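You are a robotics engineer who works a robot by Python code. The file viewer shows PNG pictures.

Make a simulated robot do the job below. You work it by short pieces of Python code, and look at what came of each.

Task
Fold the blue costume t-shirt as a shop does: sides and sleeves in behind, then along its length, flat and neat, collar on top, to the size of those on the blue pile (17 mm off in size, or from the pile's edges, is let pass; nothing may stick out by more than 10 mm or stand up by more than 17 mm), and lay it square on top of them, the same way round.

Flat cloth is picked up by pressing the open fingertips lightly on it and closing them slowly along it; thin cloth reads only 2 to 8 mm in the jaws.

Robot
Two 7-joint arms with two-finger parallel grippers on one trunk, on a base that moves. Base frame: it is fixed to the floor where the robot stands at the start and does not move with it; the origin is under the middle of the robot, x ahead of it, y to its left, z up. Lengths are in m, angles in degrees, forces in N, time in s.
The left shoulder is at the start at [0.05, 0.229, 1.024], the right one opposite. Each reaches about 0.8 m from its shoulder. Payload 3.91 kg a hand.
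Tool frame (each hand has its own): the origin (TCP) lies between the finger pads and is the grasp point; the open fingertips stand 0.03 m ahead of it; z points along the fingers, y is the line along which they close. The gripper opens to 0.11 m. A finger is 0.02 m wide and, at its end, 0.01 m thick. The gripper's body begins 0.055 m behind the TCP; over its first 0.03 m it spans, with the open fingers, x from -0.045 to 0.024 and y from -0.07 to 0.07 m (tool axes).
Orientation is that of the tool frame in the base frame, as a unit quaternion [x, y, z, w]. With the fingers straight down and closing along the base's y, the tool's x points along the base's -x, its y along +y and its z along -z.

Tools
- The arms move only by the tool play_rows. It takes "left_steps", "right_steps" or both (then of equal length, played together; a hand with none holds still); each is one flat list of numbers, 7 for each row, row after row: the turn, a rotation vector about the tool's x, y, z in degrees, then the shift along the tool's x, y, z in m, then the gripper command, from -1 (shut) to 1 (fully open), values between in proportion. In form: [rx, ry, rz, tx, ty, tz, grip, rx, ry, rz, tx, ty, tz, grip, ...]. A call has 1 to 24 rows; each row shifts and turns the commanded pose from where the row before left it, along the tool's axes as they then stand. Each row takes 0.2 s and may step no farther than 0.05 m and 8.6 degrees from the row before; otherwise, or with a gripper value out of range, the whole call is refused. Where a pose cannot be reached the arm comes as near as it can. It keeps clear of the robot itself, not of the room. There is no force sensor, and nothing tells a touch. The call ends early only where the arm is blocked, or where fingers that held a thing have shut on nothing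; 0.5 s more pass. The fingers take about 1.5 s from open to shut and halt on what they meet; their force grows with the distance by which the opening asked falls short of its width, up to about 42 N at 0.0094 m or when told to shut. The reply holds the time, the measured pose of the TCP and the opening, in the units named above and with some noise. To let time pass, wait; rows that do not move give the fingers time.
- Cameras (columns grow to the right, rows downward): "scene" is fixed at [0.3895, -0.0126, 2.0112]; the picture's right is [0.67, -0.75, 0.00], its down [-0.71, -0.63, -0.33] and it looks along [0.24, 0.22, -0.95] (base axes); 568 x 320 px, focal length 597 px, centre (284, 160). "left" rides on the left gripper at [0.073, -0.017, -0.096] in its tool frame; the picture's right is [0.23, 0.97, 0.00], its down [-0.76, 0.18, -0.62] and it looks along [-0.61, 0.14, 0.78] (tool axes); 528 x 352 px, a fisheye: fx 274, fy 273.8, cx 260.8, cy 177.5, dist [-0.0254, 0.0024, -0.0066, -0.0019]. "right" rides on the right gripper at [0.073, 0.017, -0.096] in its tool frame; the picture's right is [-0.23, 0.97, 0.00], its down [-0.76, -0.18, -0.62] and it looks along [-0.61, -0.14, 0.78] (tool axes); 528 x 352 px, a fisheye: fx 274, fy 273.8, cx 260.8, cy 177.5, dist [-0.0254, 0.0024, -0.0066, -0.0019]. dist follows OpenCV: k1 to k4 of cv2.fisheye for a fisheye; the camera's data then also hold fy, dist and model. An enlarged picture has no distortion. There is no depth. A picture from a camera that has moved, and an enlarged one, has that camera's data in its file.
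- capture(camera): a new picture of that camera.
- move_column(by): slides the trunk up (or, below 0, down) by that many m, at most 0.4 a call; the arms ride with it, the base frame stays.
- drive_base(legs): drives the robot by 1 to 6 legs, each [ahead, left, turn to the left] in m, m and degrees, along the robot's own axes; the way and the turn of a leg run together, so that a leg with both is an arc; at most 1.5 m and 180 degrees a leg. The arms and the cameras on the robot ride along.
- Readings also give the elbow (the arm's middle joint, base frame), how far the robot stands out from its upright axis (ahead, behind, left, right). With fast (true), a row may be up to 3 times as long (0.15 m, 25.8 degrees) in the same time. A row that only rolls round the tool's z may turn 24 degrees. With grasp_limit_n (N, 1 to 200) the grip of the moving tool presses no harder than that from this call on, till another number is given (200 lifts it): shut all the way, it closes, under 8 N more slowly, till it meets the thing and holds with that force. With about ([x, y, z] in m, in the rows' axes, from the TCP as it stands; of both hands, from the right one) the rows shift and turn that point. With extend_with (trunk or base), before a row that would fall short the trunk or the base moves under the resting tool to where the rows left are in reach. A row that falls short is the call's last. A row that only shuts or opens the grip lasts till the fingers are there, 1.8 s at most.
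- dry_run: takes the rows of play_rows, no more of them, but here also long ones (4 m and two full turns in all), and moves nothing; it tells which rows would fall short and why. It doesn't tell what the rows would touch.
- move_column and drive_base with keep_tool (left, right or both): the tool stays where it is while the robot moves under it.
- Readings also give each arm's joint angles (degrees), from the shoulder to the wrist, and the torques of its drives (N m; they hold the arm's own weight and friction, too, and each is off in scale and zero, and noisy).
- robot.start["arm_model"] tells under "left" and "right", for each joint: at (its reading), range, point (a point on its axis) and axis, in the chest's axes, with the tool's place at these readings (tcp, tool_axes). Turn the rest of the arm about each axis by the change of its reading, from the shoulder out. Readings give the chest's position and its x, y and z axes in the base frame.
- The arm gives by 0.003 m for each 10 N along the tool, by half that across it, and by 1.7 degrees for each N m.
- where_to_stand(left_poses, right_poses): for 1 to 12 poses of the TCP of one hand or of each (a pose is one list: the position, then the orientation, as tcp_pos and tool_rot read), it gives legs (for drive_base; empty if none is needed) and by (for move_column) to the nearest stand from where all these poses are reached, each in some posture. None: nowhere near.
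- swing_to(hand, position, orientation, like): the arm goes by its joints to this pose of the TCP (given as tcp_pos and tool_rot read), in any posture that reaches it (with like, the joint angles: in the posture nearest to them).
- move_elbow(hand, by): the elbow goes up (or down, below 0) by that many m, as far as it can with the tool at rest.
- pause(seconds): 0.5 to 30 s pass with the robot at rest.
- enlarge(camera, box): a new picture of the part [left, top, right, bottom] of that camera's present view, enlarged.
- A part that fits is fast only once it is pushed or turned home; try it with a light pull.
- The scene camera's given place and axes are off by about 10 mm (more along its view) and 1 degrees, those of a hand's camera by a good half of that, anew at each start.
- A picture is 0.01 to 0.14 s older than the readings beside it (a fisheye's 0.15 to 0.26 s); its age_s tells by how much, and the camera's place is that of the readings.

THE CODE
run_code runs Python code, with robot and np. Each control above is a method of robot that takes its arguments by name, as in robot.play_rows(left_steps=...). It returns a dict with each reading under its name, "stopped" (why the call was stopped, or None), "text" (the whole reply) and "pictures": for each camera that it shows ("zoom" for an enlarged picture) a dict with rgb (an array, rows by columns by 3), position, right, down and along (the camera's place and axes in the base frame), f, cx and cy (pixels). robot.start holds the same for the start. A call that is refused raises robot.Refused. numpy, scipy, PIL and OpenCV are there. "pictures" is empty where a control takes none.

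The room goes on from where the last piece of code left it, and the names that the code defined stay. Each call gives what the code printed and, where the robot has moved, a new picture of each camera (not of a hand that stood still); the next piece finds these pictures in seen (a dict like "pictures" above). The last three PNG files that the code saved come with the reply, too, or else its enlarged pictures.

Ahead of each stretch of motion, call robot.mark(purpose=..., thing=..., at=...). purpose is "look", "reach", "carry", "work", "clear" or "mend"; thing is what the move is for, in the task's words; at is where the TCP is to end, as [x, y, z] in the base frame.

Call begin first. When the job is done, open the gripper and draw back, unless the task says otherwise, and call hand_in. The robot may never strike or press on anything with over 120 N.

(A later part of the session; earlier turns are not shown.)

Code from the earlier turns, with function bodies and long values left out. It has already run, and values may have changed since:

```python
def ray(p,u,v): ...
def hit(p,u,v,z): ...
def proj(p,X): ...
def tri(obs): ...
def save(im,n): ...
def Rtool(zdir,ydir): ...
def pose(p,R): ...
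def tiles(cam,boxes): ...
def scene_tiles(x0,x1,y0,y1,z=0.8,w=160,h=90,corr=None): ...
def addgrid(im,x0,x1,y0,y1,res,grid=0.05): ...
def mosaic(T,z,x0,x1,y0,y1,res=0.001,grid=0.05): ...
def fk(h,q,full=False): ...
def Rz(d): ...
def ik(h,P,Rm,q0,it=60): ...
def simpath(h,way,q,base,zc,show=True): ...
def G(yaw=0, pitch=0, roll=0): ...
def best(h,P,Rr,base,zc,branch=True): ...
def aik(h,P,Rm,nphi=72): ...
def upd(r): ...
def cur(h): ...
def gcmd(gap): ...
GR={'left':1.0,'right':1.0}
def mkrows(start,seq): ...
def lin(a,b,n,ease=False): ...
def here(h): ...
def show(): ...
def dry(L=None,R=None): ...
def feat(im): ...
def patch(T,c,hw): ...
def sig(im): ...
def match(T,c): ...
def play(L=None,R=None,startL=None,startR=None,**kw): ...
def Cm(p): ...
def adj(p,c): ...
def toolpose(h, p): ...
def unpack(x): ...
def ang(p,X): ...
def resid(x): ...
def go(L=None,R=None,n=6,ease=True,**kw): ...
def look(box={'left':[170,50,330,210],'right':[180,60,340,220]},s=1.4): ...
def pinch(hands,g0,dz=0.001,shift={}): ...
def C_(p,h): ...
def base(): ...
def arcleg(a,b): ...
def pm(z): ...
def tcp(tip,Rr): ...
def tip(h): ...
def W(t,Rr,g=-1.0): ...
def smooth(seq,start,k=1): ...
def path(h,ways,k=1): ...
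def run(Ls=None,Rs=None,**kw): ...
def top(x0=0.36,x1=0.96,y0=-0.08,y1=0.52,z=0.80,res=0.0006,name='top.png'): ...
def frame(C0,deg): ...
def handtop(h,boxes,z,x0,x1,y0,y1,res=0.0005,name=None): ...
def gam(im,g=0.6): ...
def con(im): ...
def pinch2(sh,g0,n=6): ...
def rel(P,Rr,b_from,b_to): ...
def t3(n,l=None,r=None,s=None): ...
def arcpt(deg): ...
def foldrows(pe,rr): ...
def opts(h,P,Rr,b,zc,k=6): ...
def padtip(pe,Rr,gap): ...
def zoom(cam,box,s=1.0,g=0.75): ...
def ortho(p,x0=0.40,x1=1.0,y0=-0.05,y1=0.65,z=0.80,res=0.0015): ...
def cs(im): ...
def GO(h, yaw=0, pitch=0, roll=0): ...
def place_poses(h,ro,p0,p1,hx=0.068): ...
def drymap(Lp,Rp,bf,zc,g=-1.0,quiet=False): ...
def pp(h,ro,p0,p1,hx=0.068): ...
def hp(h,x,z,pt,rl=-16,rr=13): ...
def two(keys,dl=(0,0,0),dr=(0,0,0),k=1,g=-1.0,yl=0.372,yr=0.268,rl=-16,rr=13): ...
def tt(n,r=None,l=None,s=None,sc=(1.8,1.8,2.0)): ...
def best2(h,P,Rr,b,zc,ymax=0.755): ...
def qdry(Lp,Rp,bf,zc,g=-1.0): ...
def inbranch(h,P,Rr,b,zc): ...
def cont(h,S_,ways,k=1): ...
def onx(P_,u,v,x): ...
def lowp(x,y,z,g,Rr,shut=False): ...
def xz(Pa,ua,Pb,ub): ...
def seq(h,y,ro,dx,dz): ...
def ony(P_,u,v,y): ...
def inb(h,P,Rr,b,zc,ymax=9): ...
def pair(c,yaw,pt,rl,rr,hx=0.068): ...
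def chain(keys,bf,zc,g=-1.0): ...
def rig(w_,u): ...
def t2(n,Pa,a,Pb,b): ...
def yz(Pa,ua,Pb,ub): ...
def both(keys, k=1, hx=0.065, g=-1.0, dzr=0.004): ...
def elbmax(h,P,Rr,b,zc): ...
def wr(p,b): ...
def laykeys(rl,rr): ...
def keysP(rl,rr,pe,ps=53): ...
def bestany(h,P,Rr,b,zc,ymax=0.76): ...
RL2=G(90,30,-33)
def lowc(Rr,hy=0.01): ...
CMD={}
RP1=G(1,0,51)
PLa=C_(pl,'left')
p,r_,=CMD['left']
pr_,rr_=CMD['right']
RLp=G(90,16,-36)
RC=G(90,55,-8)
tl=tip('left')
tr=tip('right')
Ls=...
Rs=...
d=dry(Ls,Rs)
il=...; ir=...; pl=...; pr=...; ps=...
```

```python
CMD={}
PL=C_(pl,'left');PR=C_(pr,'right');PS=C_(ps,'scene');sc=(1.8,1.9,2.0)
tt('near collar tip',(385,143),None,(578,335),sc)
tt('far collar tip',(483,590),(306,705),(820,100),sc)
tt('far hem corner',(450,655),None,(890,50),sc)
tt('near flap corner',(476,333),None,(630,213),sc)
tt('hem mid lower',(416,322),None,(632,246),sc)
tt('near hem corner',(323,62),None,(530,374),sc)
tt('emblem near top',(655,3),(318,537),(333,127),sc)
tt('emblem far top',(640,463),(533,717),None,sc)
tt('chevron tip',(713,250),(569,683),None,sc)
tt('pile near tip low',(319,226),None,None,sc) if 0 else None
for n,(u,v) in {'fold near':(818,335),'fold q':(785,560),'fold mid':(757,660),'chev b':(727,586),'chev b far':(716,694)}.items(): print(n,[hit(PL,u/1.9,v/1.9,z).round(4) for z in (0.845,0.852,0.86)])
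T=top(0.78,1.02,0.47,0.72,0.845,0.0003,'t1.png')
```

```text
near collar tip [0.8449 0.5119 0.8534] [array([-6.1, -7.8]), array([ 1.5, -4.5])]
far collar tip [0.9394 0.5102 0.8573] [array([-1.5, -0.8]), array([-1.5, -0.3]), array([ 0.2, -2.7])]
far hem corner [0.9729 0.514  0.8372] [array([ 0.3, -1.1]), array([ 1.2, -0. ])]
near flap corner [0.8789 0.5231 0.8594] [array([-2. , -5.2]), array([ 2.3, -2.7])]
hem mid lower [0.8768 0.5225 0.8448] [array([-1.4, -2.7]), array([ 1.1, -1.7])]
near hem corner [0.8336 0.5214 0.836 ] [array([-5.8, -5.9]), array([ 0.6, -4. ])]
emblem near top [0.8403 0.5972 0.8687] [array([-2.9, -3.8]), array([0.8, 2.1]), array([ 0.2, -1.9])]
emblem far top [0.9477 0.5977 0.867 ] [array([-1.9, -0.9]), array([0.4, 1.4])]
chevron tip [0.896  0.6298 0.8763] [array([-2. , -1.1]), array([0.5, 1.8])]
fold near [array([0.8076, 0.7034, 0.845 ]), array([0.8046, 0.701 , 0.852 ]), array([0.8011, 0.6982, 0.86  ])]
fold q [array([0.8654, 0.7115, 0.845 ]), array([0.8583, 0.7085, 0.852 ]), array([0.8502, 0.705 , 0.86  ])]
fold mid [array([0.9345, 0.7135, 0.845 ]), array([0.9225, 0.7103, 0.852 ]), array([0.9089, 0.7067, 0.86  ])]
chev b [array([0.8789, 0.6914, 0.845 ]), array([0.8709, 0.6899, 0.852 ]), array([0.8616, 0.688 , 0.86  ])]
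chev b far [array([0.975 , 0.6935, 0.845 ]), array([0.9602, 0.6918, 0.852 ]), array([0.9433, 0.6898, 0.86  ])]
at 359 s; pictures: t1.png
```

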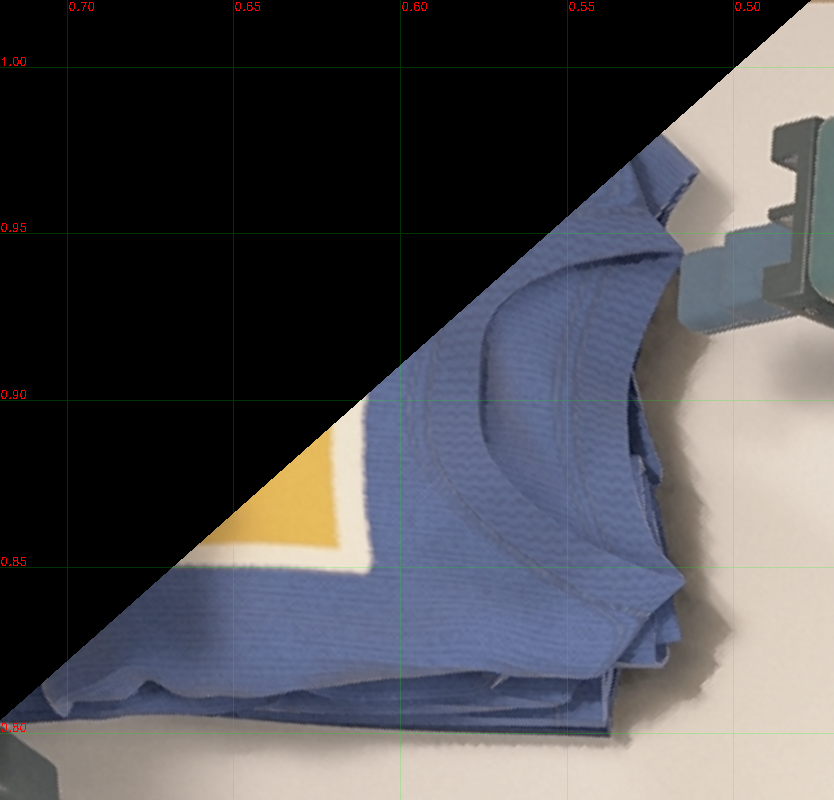

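```python
RLq=G(90,30,-30);RC=G(90,55,-8)
c0=np.array([0.846,0.687,0.845])-lowc(RLq)
Ls=path('left',[(W(c0+[0.012,0,0.035],G(90,27,-31),-1),4),(W(c0+[0,0,0.018],RLq,-1),2),(W(c0,RLq,-1),4),(W(c0,RLq,-1),2)],1)
Rs=path('right',[(lowp(0.86,0.475,0.835,0.05,RC),4),(lowp(0.839,0.492,0.824,0.05,RC),3),(lowp(0.839,0.528,0.824,0.05,RC),5)],1)
print([elbmax('left',s[0],s[1],base(),1.09)[0] for s in Ls])
d=dry(Ls,Rs)
if 'every row' in d['text']:
    robot.mark(purpose='reach',thing='blue costume t-shirt',at=[float(v) for v in Rs[-1][0]])
    r=run(Ls,Rs);show()
    pl,il=zoom('left',[0,0,400,240],1.9,0.7);pr,ir=zoom('right',[150,40,370,220],1.8,0.7)
    save(il,'l.png');save(ir,'r.png')
```

```text
[0.762, 0.762, 0.762, 0.76, 0.761, 0.761, 0.761, 0.761, 0.76, 0.76, 0.76, 0.76]
every row is in reach
left at [0.8397 0.6811 0.8778] err mm [0.  0.9 1. ] deg [-0.2 -0.2 -0.2] gap 0.0 tq [17.17, 0.26, 5.89, 0.21, -0.09, -0.06, -0.02]
right at [0.8345 0.5175 0.8615] err mm [-0.3 -0.5 -0. ] deg [-0.1 -0.3  0.3] gap 0.0502 tq [7.43, 2.43, 4.56, 1.5, 0.31, -0.67, -0.25]
left [0.8397, 0.6811, 0.8778] [0.068, 0.933, 0.248, 0.252] gap 0.0 q [84.5, 5.6, -94.7, 69.2, 45.2, -76.3, 36.1] tq [17.17, 0.26, 5.89, 0.21, -0.09, -0.06, -0.02] elb [0.4937, 0.762, 1.0569]
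right [0.8345, 0.5175, 0.8615] [0.029, 0.885, 0.46, 0.063] gap 0.0502 q [63.4, 52.0, -76.3, 99.6, -96.3, 30.5, -109.1] tq [7.43, 2.43, 4.56, 1.5, 0.31, -0.67, -0.25] elb [0.7062, 0.0829, 1.0001]
base [0.2852, 0.3839, 27.2] chest [0.284, 0.3843, 1.0882] out [0.66, 0.3, 0.3, 0.53] t 361.8
at 362 s; pictures: scene, right, left, l.png, r.png
```

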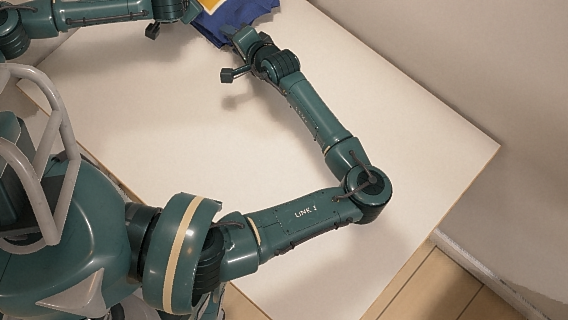

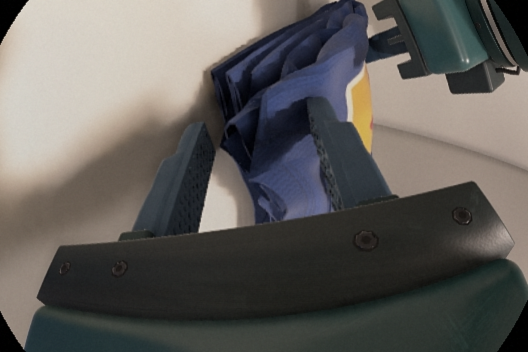

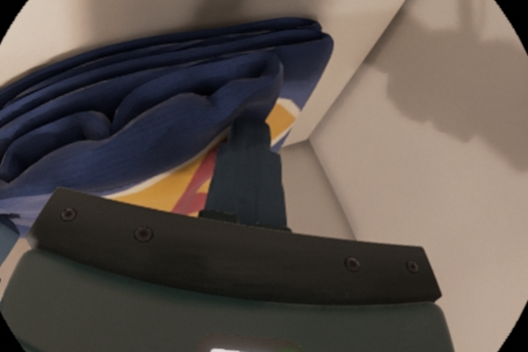

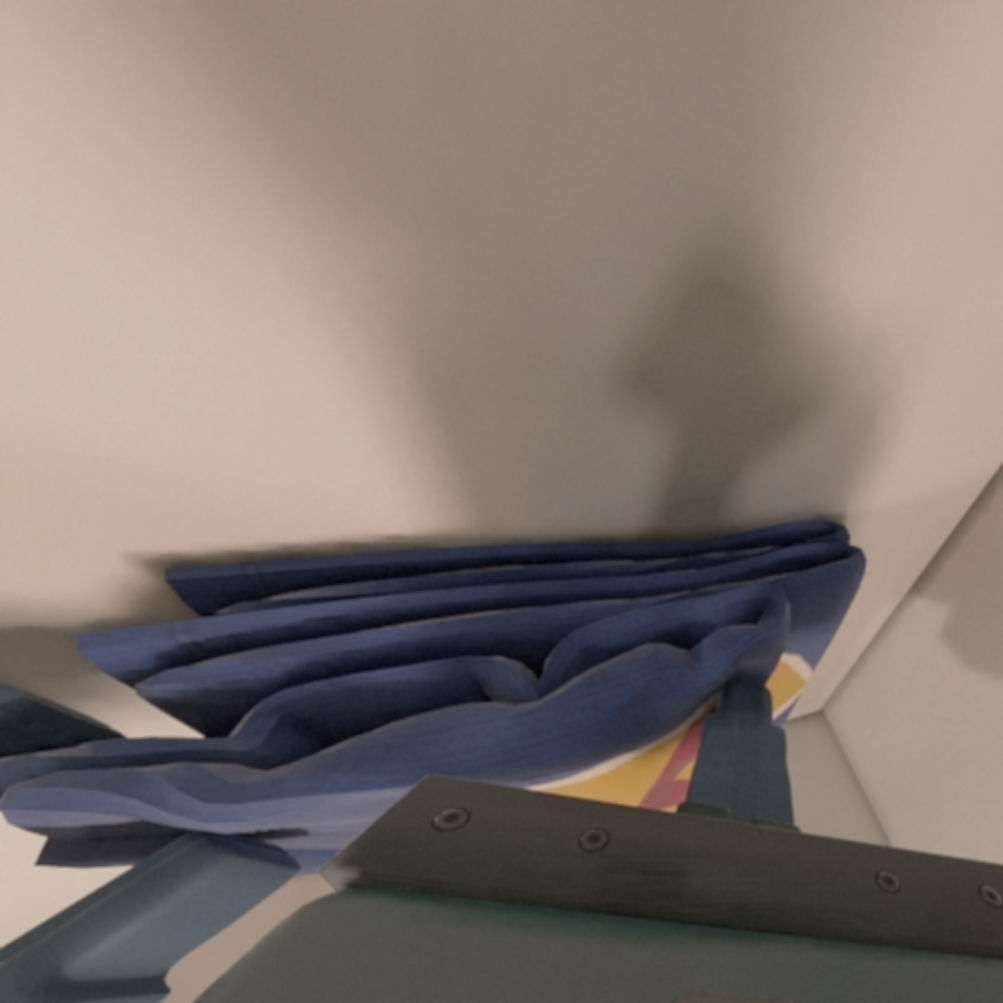

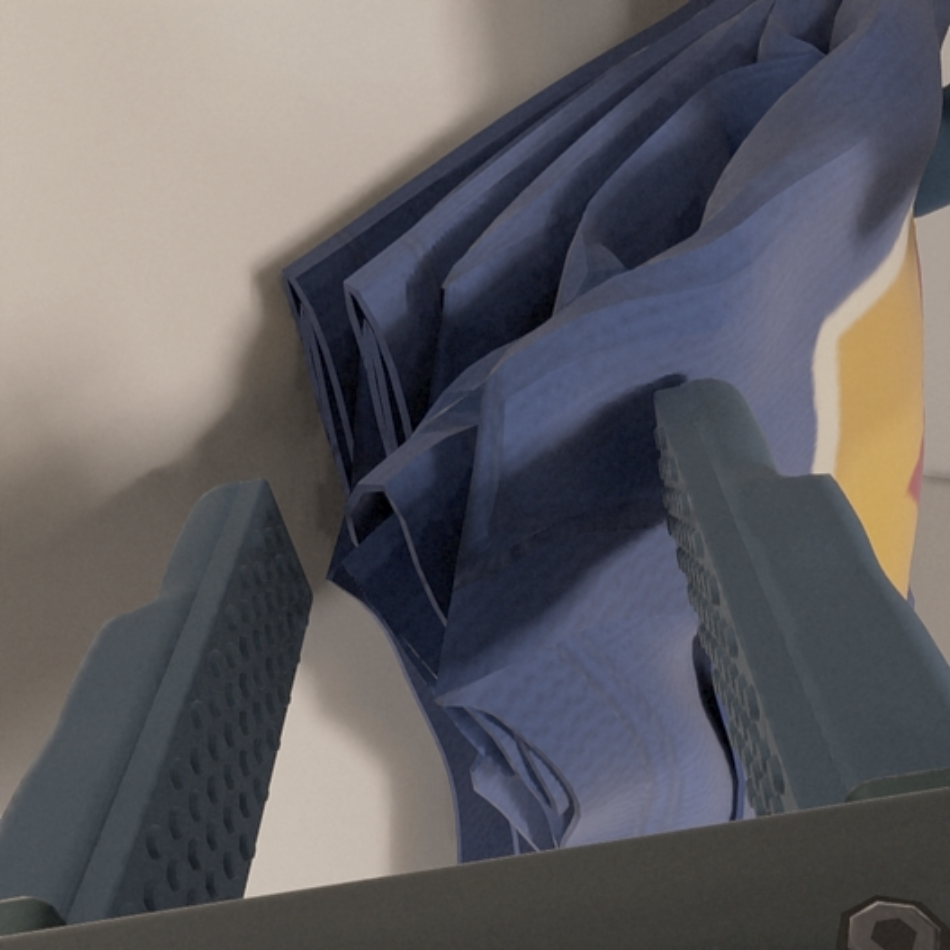

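```python
p,r_=CMD['left']
Ls=path('left',[((p+[0,0,-0.004],r_,-1.0),2),((p+[0,0,-0.004],r_,-1.0),3)],0)
Rs=path('right',[(lowp(0.839,0.528,0.825,0.056,RC),1),(lowp(0.839,0.538,0.825,0.056,RC),4)],0)
robot.mark(purpose='reach',thing='blue costume t-shirt',at=[float(v) for v in Rs[-1][0]])
r=run(Ls,Rs)
pr,ir=zoom('right',[150,40,370,220],1.8,0.7);save(ir,'r.png')
```

```text
left at [0.8394 0.6828 0.8756] err mm [-0.3  2.6  2.8] deg [ 0.2 -0.3  0.1] gap 0.0 tq [14.77, -1.89, 5.36, 1.07, 0.53, 0.8, 0.03]
right at [0.8352 0.5265 0.8652] err mm [ 0.4 -3.2  0.2] deg [-0.5  0.1 -0.1] gap 0.0562 tq [7.63, 0.25, 4.44, 2.15, 0.38, -1.24, -0.13]
at 364 s; pictures: scene, right, r.png
```

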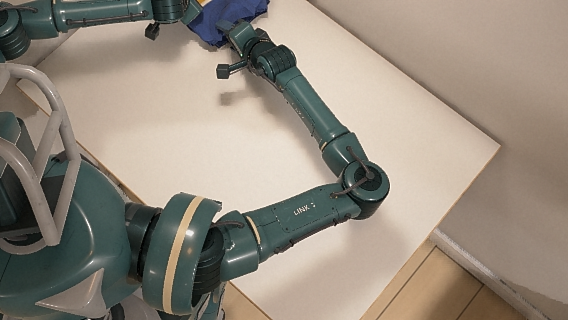

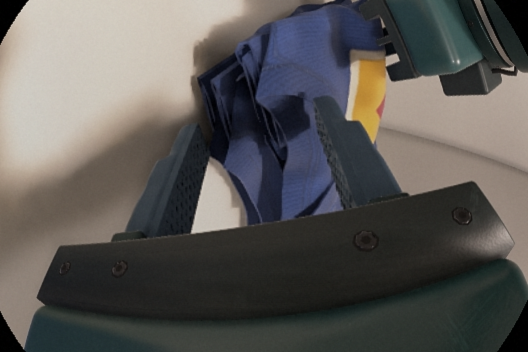

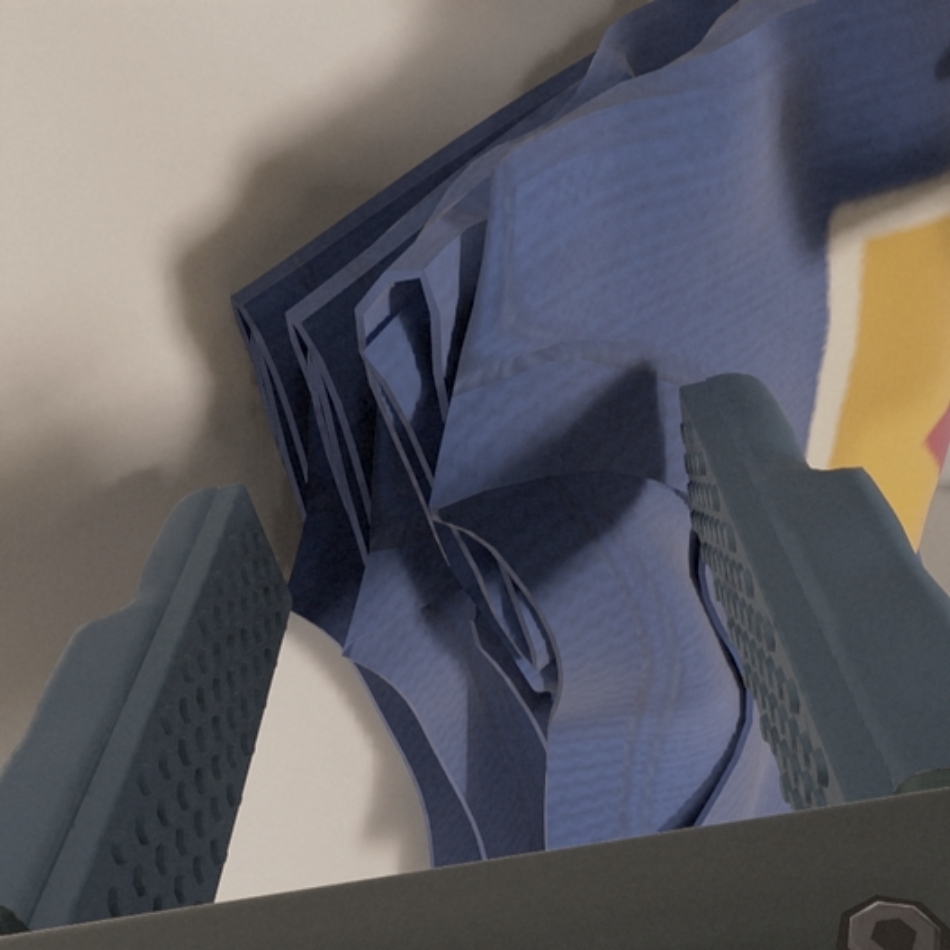

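```python
show()
pl,il=zoom('left',[0,0,400,240],1.9,0.7);ps,is_=zoom('scene',[170,0,310,70],2.0);pr2,ir2=zoom('right',[170,0,420,200],1.8,0.7)
save(il,'l.png');save(is_,'s.png');save(ir2,'r.png')
```

```text
left [0.8394, 0.6828, 0.8756] [0.066, 0.932, 0.252, 0.252] gap 0.0 q [84.3, 5.6, -94.9, 69.0, 44.7, -76.3, 36.4] tq [14.77, -1.89, 5.36, 1.07, 0.53, 0.8, 0.03] elb [0.4931, 0.762, 1.056]
right [0.8352, 0.5265, 0.8652] [0.033, 0.887, 0.457, 0.062] gap 0.0562 q [64.3, 50.4, -76.3, 98.8, -97.8, 31.7, -106.8] tq [7.63, 0.25, 4.44, 2.15, 0.38, -1.24, -0.13] elb [0.7089, 0.0911, 1.0]
base [0.2852, 0.3839, 27.2] chest [0.2837, 0.3841, 1.0882] out [0.66, 0.3, 0.3, 0.52] t 363.2
at 369 s; pictures: l.png, s.png, r.png
```

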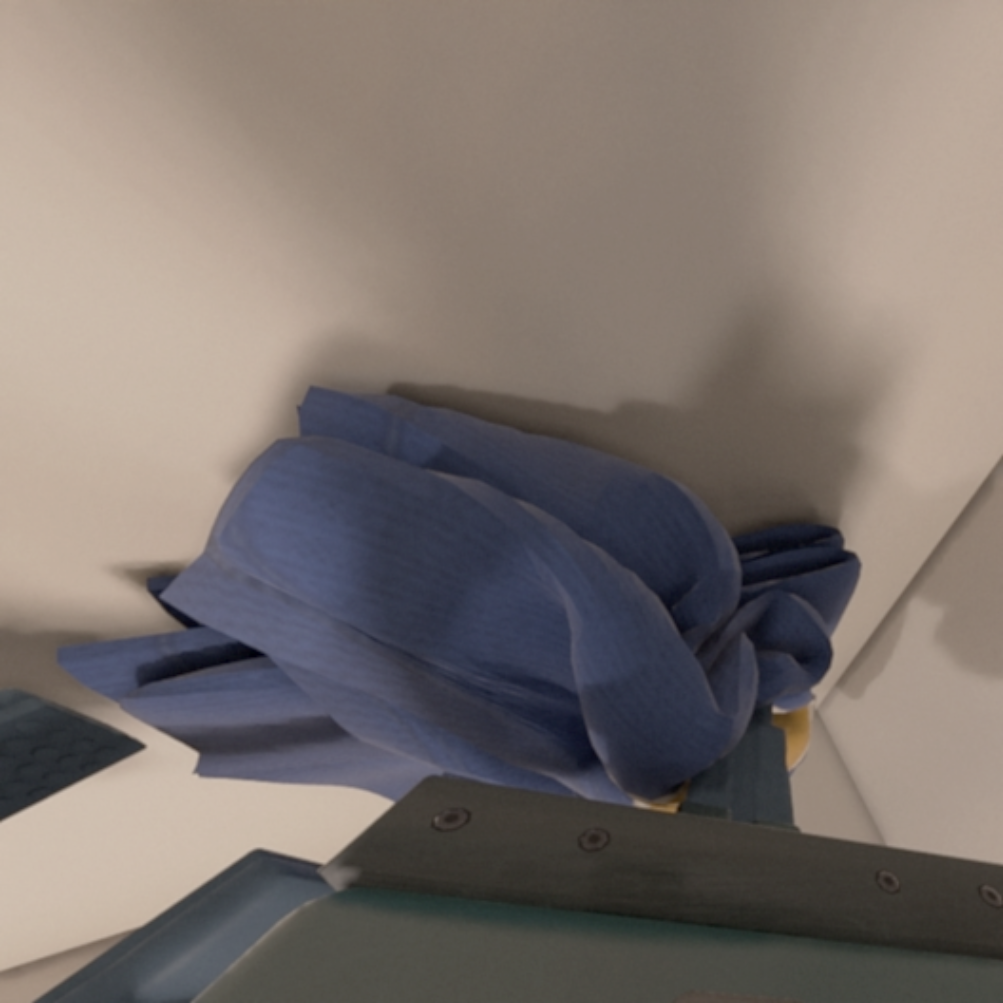

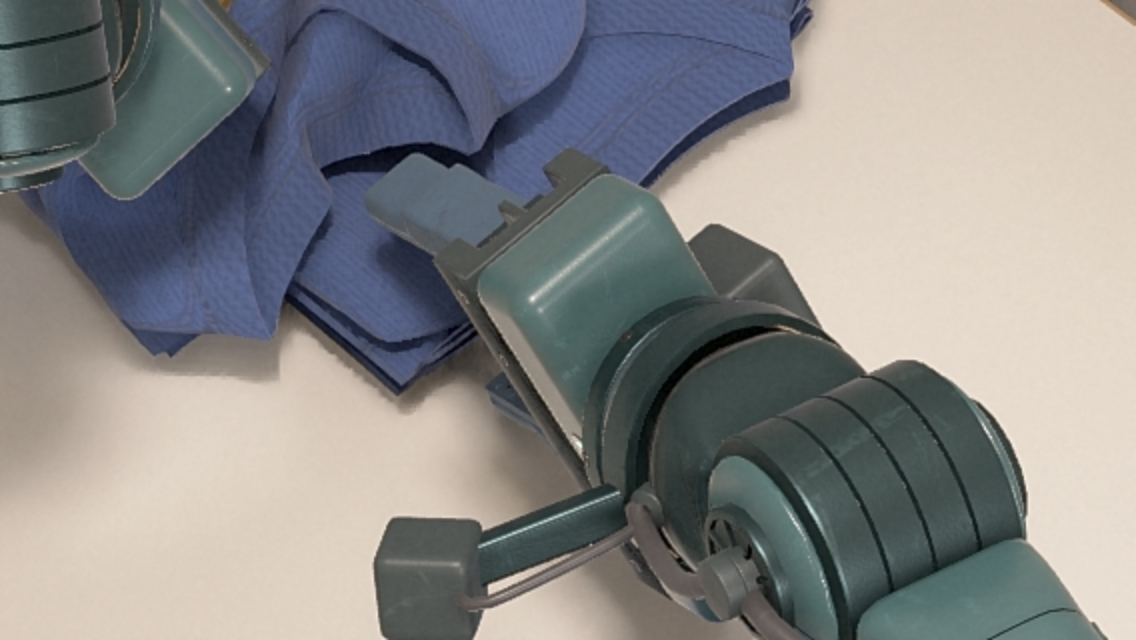

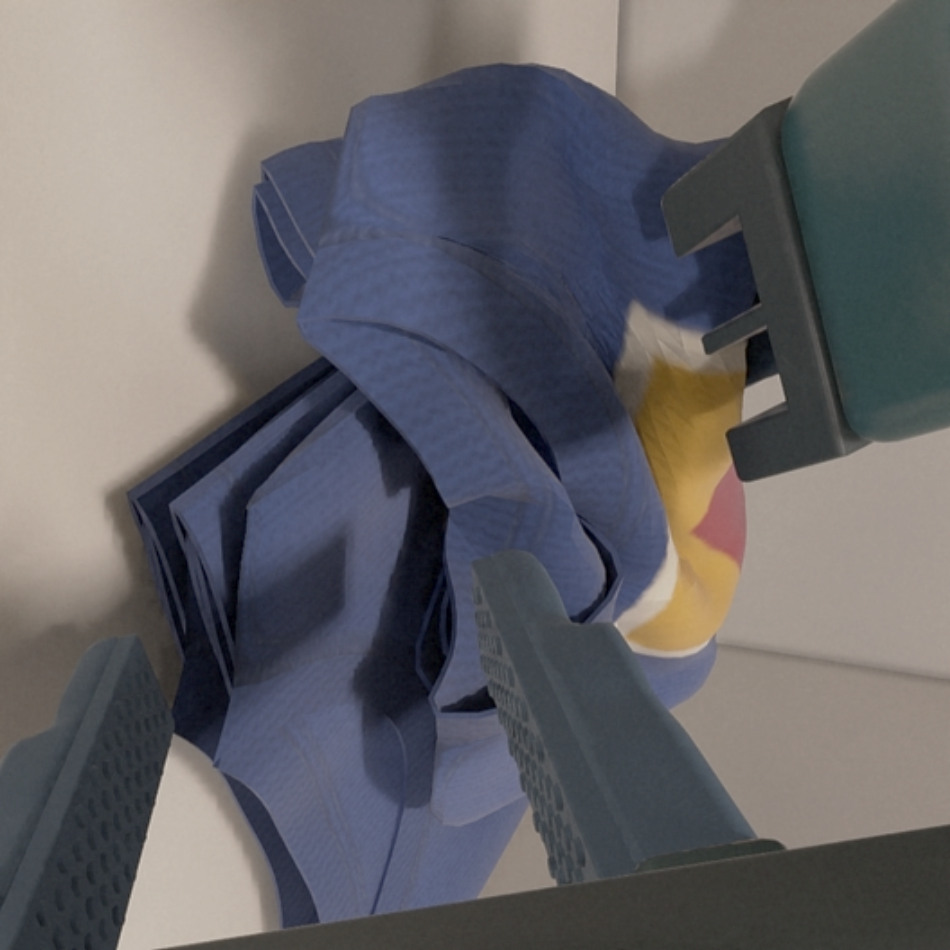

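```python
robot.mark(purpose='mend',thing='blue costume t-shirt',at=[0.84,0.68,0.96])
p,r_=CMD['left'];q,rq=CMD['right']
Ls=path('left',[((p+[0,0,0.04],r_,-1.0),1),((p+[0,0,0.085],r_,-1.0),2)],0)
Rs=path('right',[((q+[0,-0.02,0],rq,GR['right']),3)],0)
r=run(Ls,Rs);show()
pl,il=zoom('left',[0,0,400,240],1.9,0.7);ps,is_=zoom('scene',[130,0,290,70],2.0);pr2,ir2=zoom('right',[170,0,420,200],1.8,0.7)
save(il,'l.png');save(is_,'s.png');save(ir2,'r.png')
```

```text
left at [0.8388 0.6815 0.9583] err mm [-0.9  1.3  0.5] deg [-0.3 -0.1 -0.2] gap 0.0 tq [19.51, 0.36, 7.16, -0.01, -0.34, 0.05, 0.02]
right at [0.8348 0.5098 0.865 ] err mm [-0.   0.1  0. ] deg [0.  0.1 0.1] gap 0.0562 tq [7.06, 3.06, 4.02, 1.41, 0.34, -0.75, -0.24]
left [0.8388, 0.6815, 0.9583] [0.068, 0.933, 0.247, 0.251] gap 0.0 q [91.9, 6.4, -90.3, 71.0, 51.2, -82.3, 31.6] tq [19.51, 0.36, 7.16, -0.01, -0.34, 0.05, 0.02] elb [0.493, 0.766, 1.098]
right [0.8348, 0.5098, 0.865] [0.032, 0.885, 0.461, 0.061] gap 0.0562 q [63.9, 53.6, -76.7, 100.6, -94.6, 30.3, -109.9] tq [7.06, 3.06, 4.02, 1.41, 0.34, -0.75, -0.24] elb [0.7041, 0.0751, 1.0041]
base [0.2852, 0.3839, 27.2] chest [0.2843, 0.3846, 1.0881] out [0.66, 0.3, 0.3, 0.53] t 370.0
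at 370 s; pictures: scene, right, left, l.png, s.png, r.png
```

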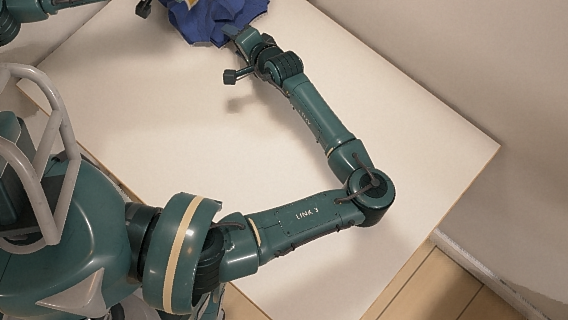

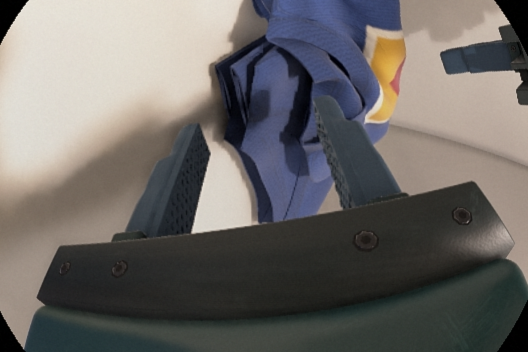

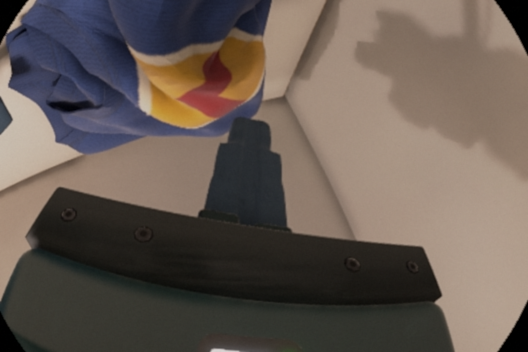

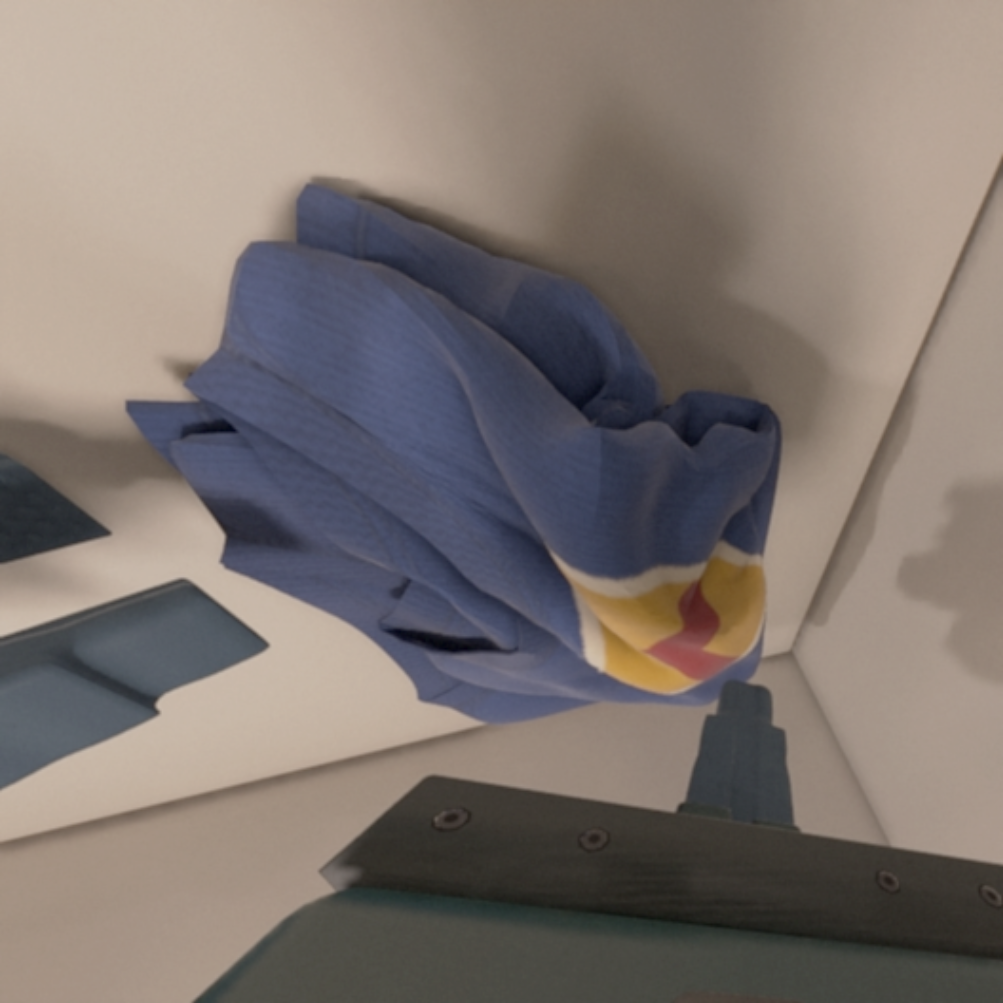

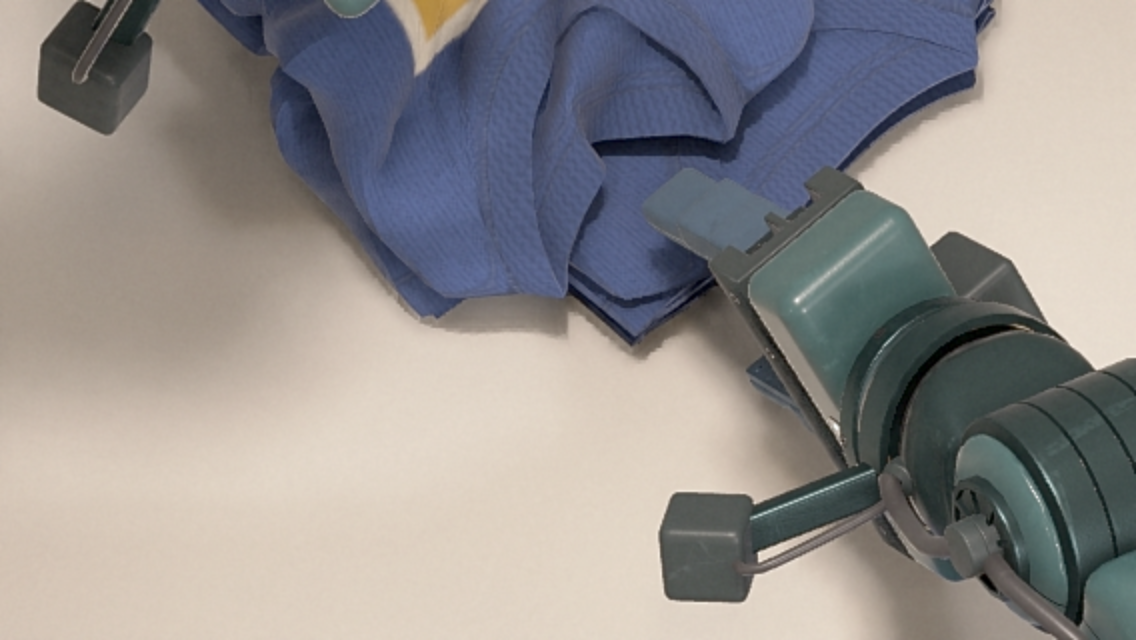

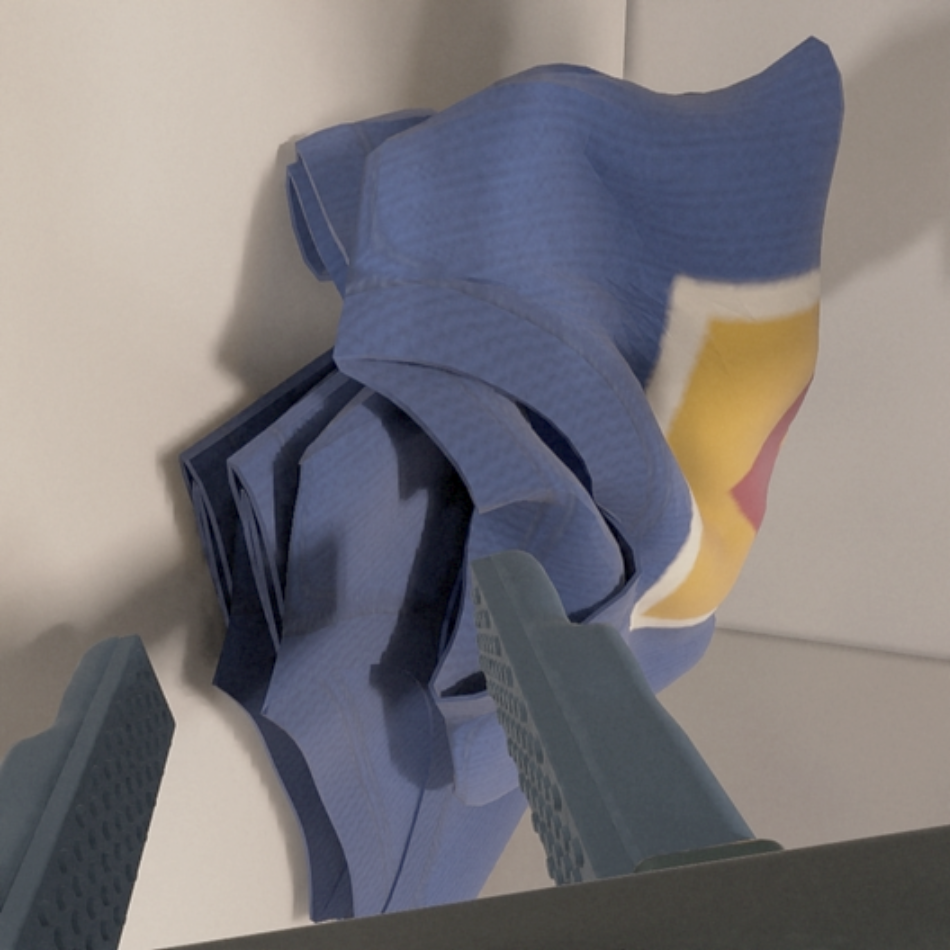

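```python
robot.mark(purpose='look',thing='blue costume t-shirt',at=[0.84,0.60,1.08])
Ls=path('left',[(W((0.80,0.66,0.985),G(90,33,-28),-0.5),3),(W((0.735,0.60,0.985),G(90,35,-28),0.0),4),(W((0.72,0.585,0.975),G(90,35,-28),0.0),2)],1)
Rs=path('right',[(W((0.84,0.50,0.90),G(90,52,-6),0.2),2),(W((0.85,0.55,1.0),G(90,42,0),0.6),4),(W((0.84,0.62,1.06),G(90,32,4),1.0),3)],1)
print([elbmax('left',s[0],s[1],base(),1.09)[0] for s in Ls])
d=dry(Ls,Rs)
```

```text
[0.768, 0.77, 0.769, 0.769, 0.766, 0.762, 0.757, 0.753, 0.75]
every row is in reach
at 370 s; pictures: scene
```

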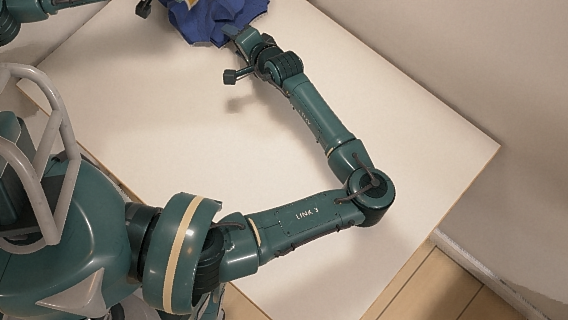

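```python
PL=C_(pl,'left');PR=C_(pr2,'right');PS=C_(ps,'scene');sc=(1.8,1.9,2.0)
PL_a,PR_a,PS_a=PL,PR,PS
tt('near collar tip',(335,358),(186,386),(566,297),sc)
tt('near hem corner',(297,143),(308,183),(432,318),sc)
tt('near shoulder',(367,157),(248,244),(440,295),sc)
tt('far collar tip',(430,688),(381,627),(731,141),sc)
tt('collar kink',(478,514),(408,578),(592,145),sc)
tt('emblem near top',(672,275),(551,550),(419,77),sc)
tt('emblem far top',(632,629),(605,672),None,sc)
tt('peak',(812,37),(592,425),None,sc)
tt('pile hem',(228,462),(126,402),(637,335),sc)
r=run(Ls,Rs);show()
pl,il=zoom('left',[60,0,400,240],1.9,0.7);ps,is_=zoom('scene',[130,0,290,70],2.0);pr,ir=zoom('right',[30,0,400,240],1.9,0.7)
save(il,'l.png');save(is_,'s.png');save(ir,'r.png')
```

```text
near collar tip [0.8035 0.5721 0.8345] [array([-6.4, -5.6]), array([0.6, 3.5]), array([-0.6, -2.9])]
near hem corner [0.7796 0.6156 0.8032] [array([-6.6, -3.6]), array([-0.2,  5.6]), array([-2.8, -3.2])]
near shoulder [0.7808 0.6036 0.8284] [array([-3. , -9.3]), array([1.9, 2. ]), array([ 2.3, -2.4])]
far collar tip [0.8726 0.5655 0.8484] [array([-3.2,  0.1]), array([-1.8,  0.1]), array([-1.4, -2.8])]
collar kink [0.843  0.5916 0.8536] [array([ 4.6, -2.5]), array([-3. , -5.1]), array([ 4.3, -2.7])]
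emblem near top [0.8176 0.6406 0.8752] [array([3.1, 3.4]), array([ -7.1, -10.1]), array([ 0.8, -7.2])]
emblem far top [0.9077 0.6448 0.87  ] [array([-1.4, -1.4]), array([0.1, 1. ])]
peak [0.7851 0.6622 0.888 ] [array([-1.7, -5.8]), array([1.1, 5.1])]
pile hem [0.8129 0.5517 0.822 ] [array([-5.9, -5.4]), array([1.3, 3.1]), array([-0. , -2.5])]
left at [0.7052 0.5712 0.997 ] err mm [-0.7  1.4  0.3] deg [-0.2 -0.3 -0. ] gap 0.0547 tq [15.34, 1.54, 7.35, -1.24, -0.28, -0.35, -0.09]
right at [0.8425 0.6044 1.0853] err mm [ 0.4  0.3 -0.1] deg [-0.4  0.3  0. ] gap 0.1098 tq [9.94, 0.54, 3.59, 0.52, 0.32, -0.47, -0.25]
left [0.7052, 0.5712, 0.997] [0.072, 0.925, 0.29, 0.233] gap 0.0547 q [106.3, 3.4, -96.5, 101.6, 65.6, -100.9, 59.1] tq [15.34, 1.54, 7.35, -1.24, -0.28, -0.35, -0.09] elb [0.49, 0.746, 1.173]
right [0.8425, 0.6044, 1.0853] [-0.009, 0.961, 0.272, -0.036] gap 0.1098 q [98.8, 21.6, -73.7, 62.2, -76.6, 82.9, -110.4] tq [9.94, 0.54, 3.59, 0.52, 0.32, -0.47, -0.25] elb [0.736, 0.2511, 1.139]
base [0.2852, 0.3839, 27.2] chest [0.2843, 0.3845, 1.0885] out [0.64, 0.3, 0.3, 0.4] t 372.4
at 372 s; pictures: scene, right, left, l.png, s.png, r.png
```

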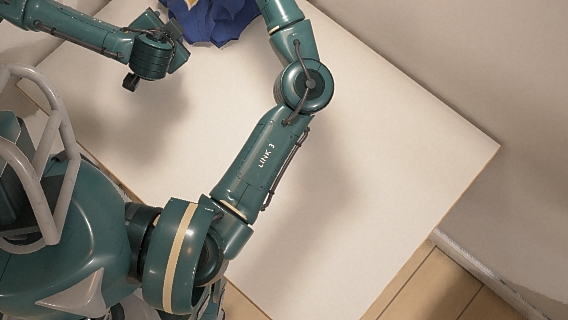

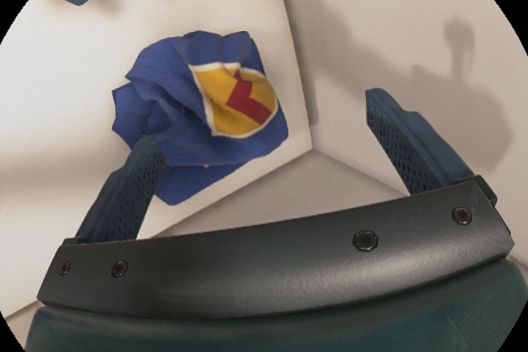

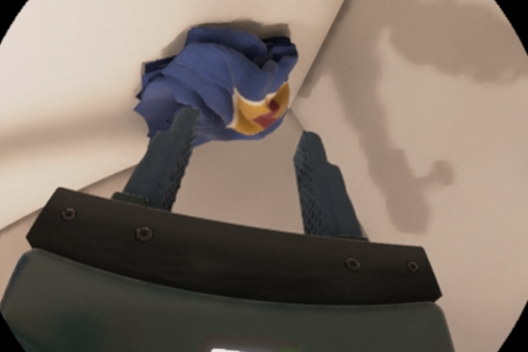

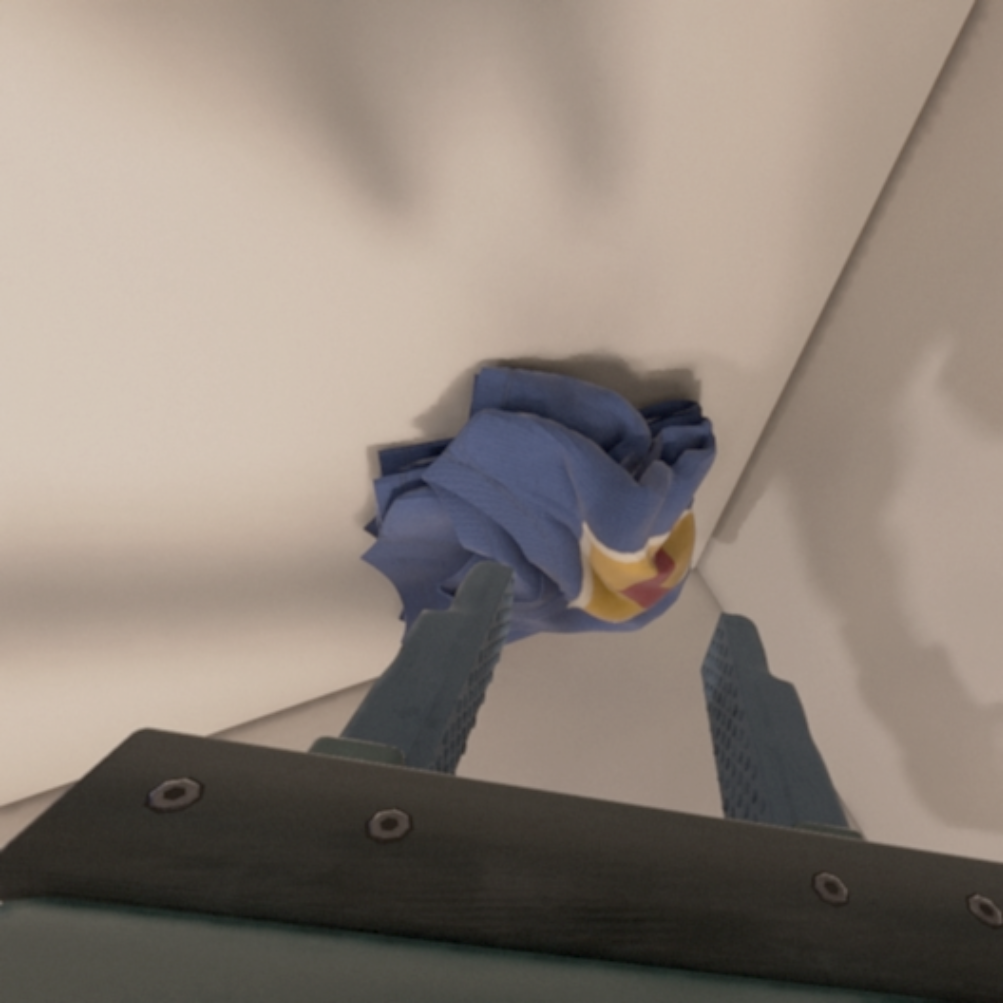

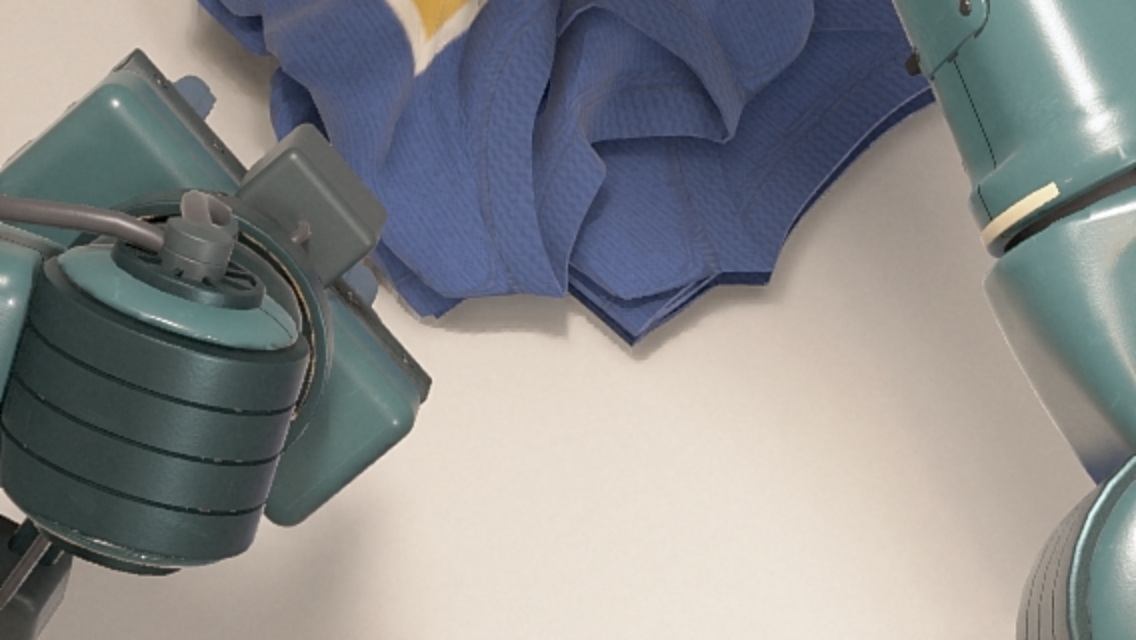

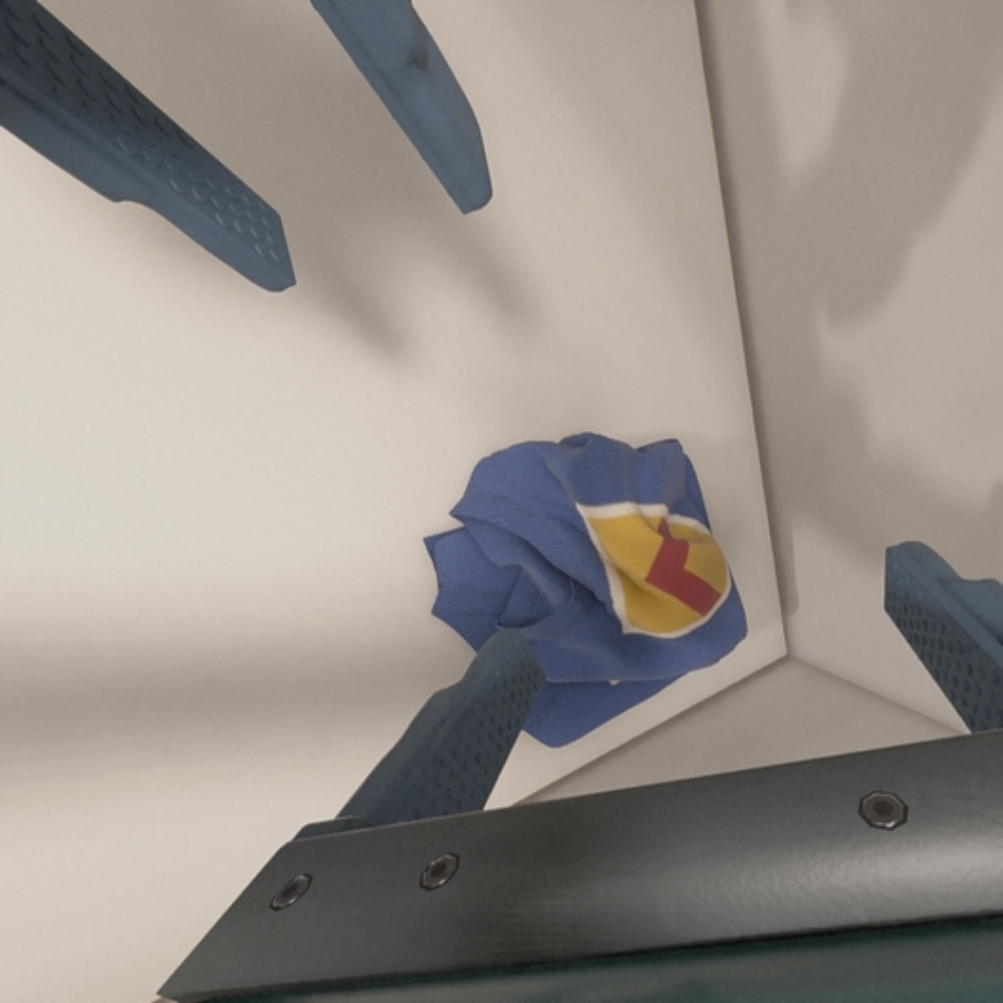

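```python
TR=handtop('right',[[100,15,300,215]],0.85,0.74,1.03,0.51,0.80,0.0003,'tr.png')
pl,il=zoom('left',[130,10,310,160],2.0,0.6);pr,ir=zoom('right',[105,20,295,210],2.0,0.6)
save(il,'l.png');save(ir,'r.png')
```

```text
at 372 s; pictures: tr.png, l.png, r.png
```

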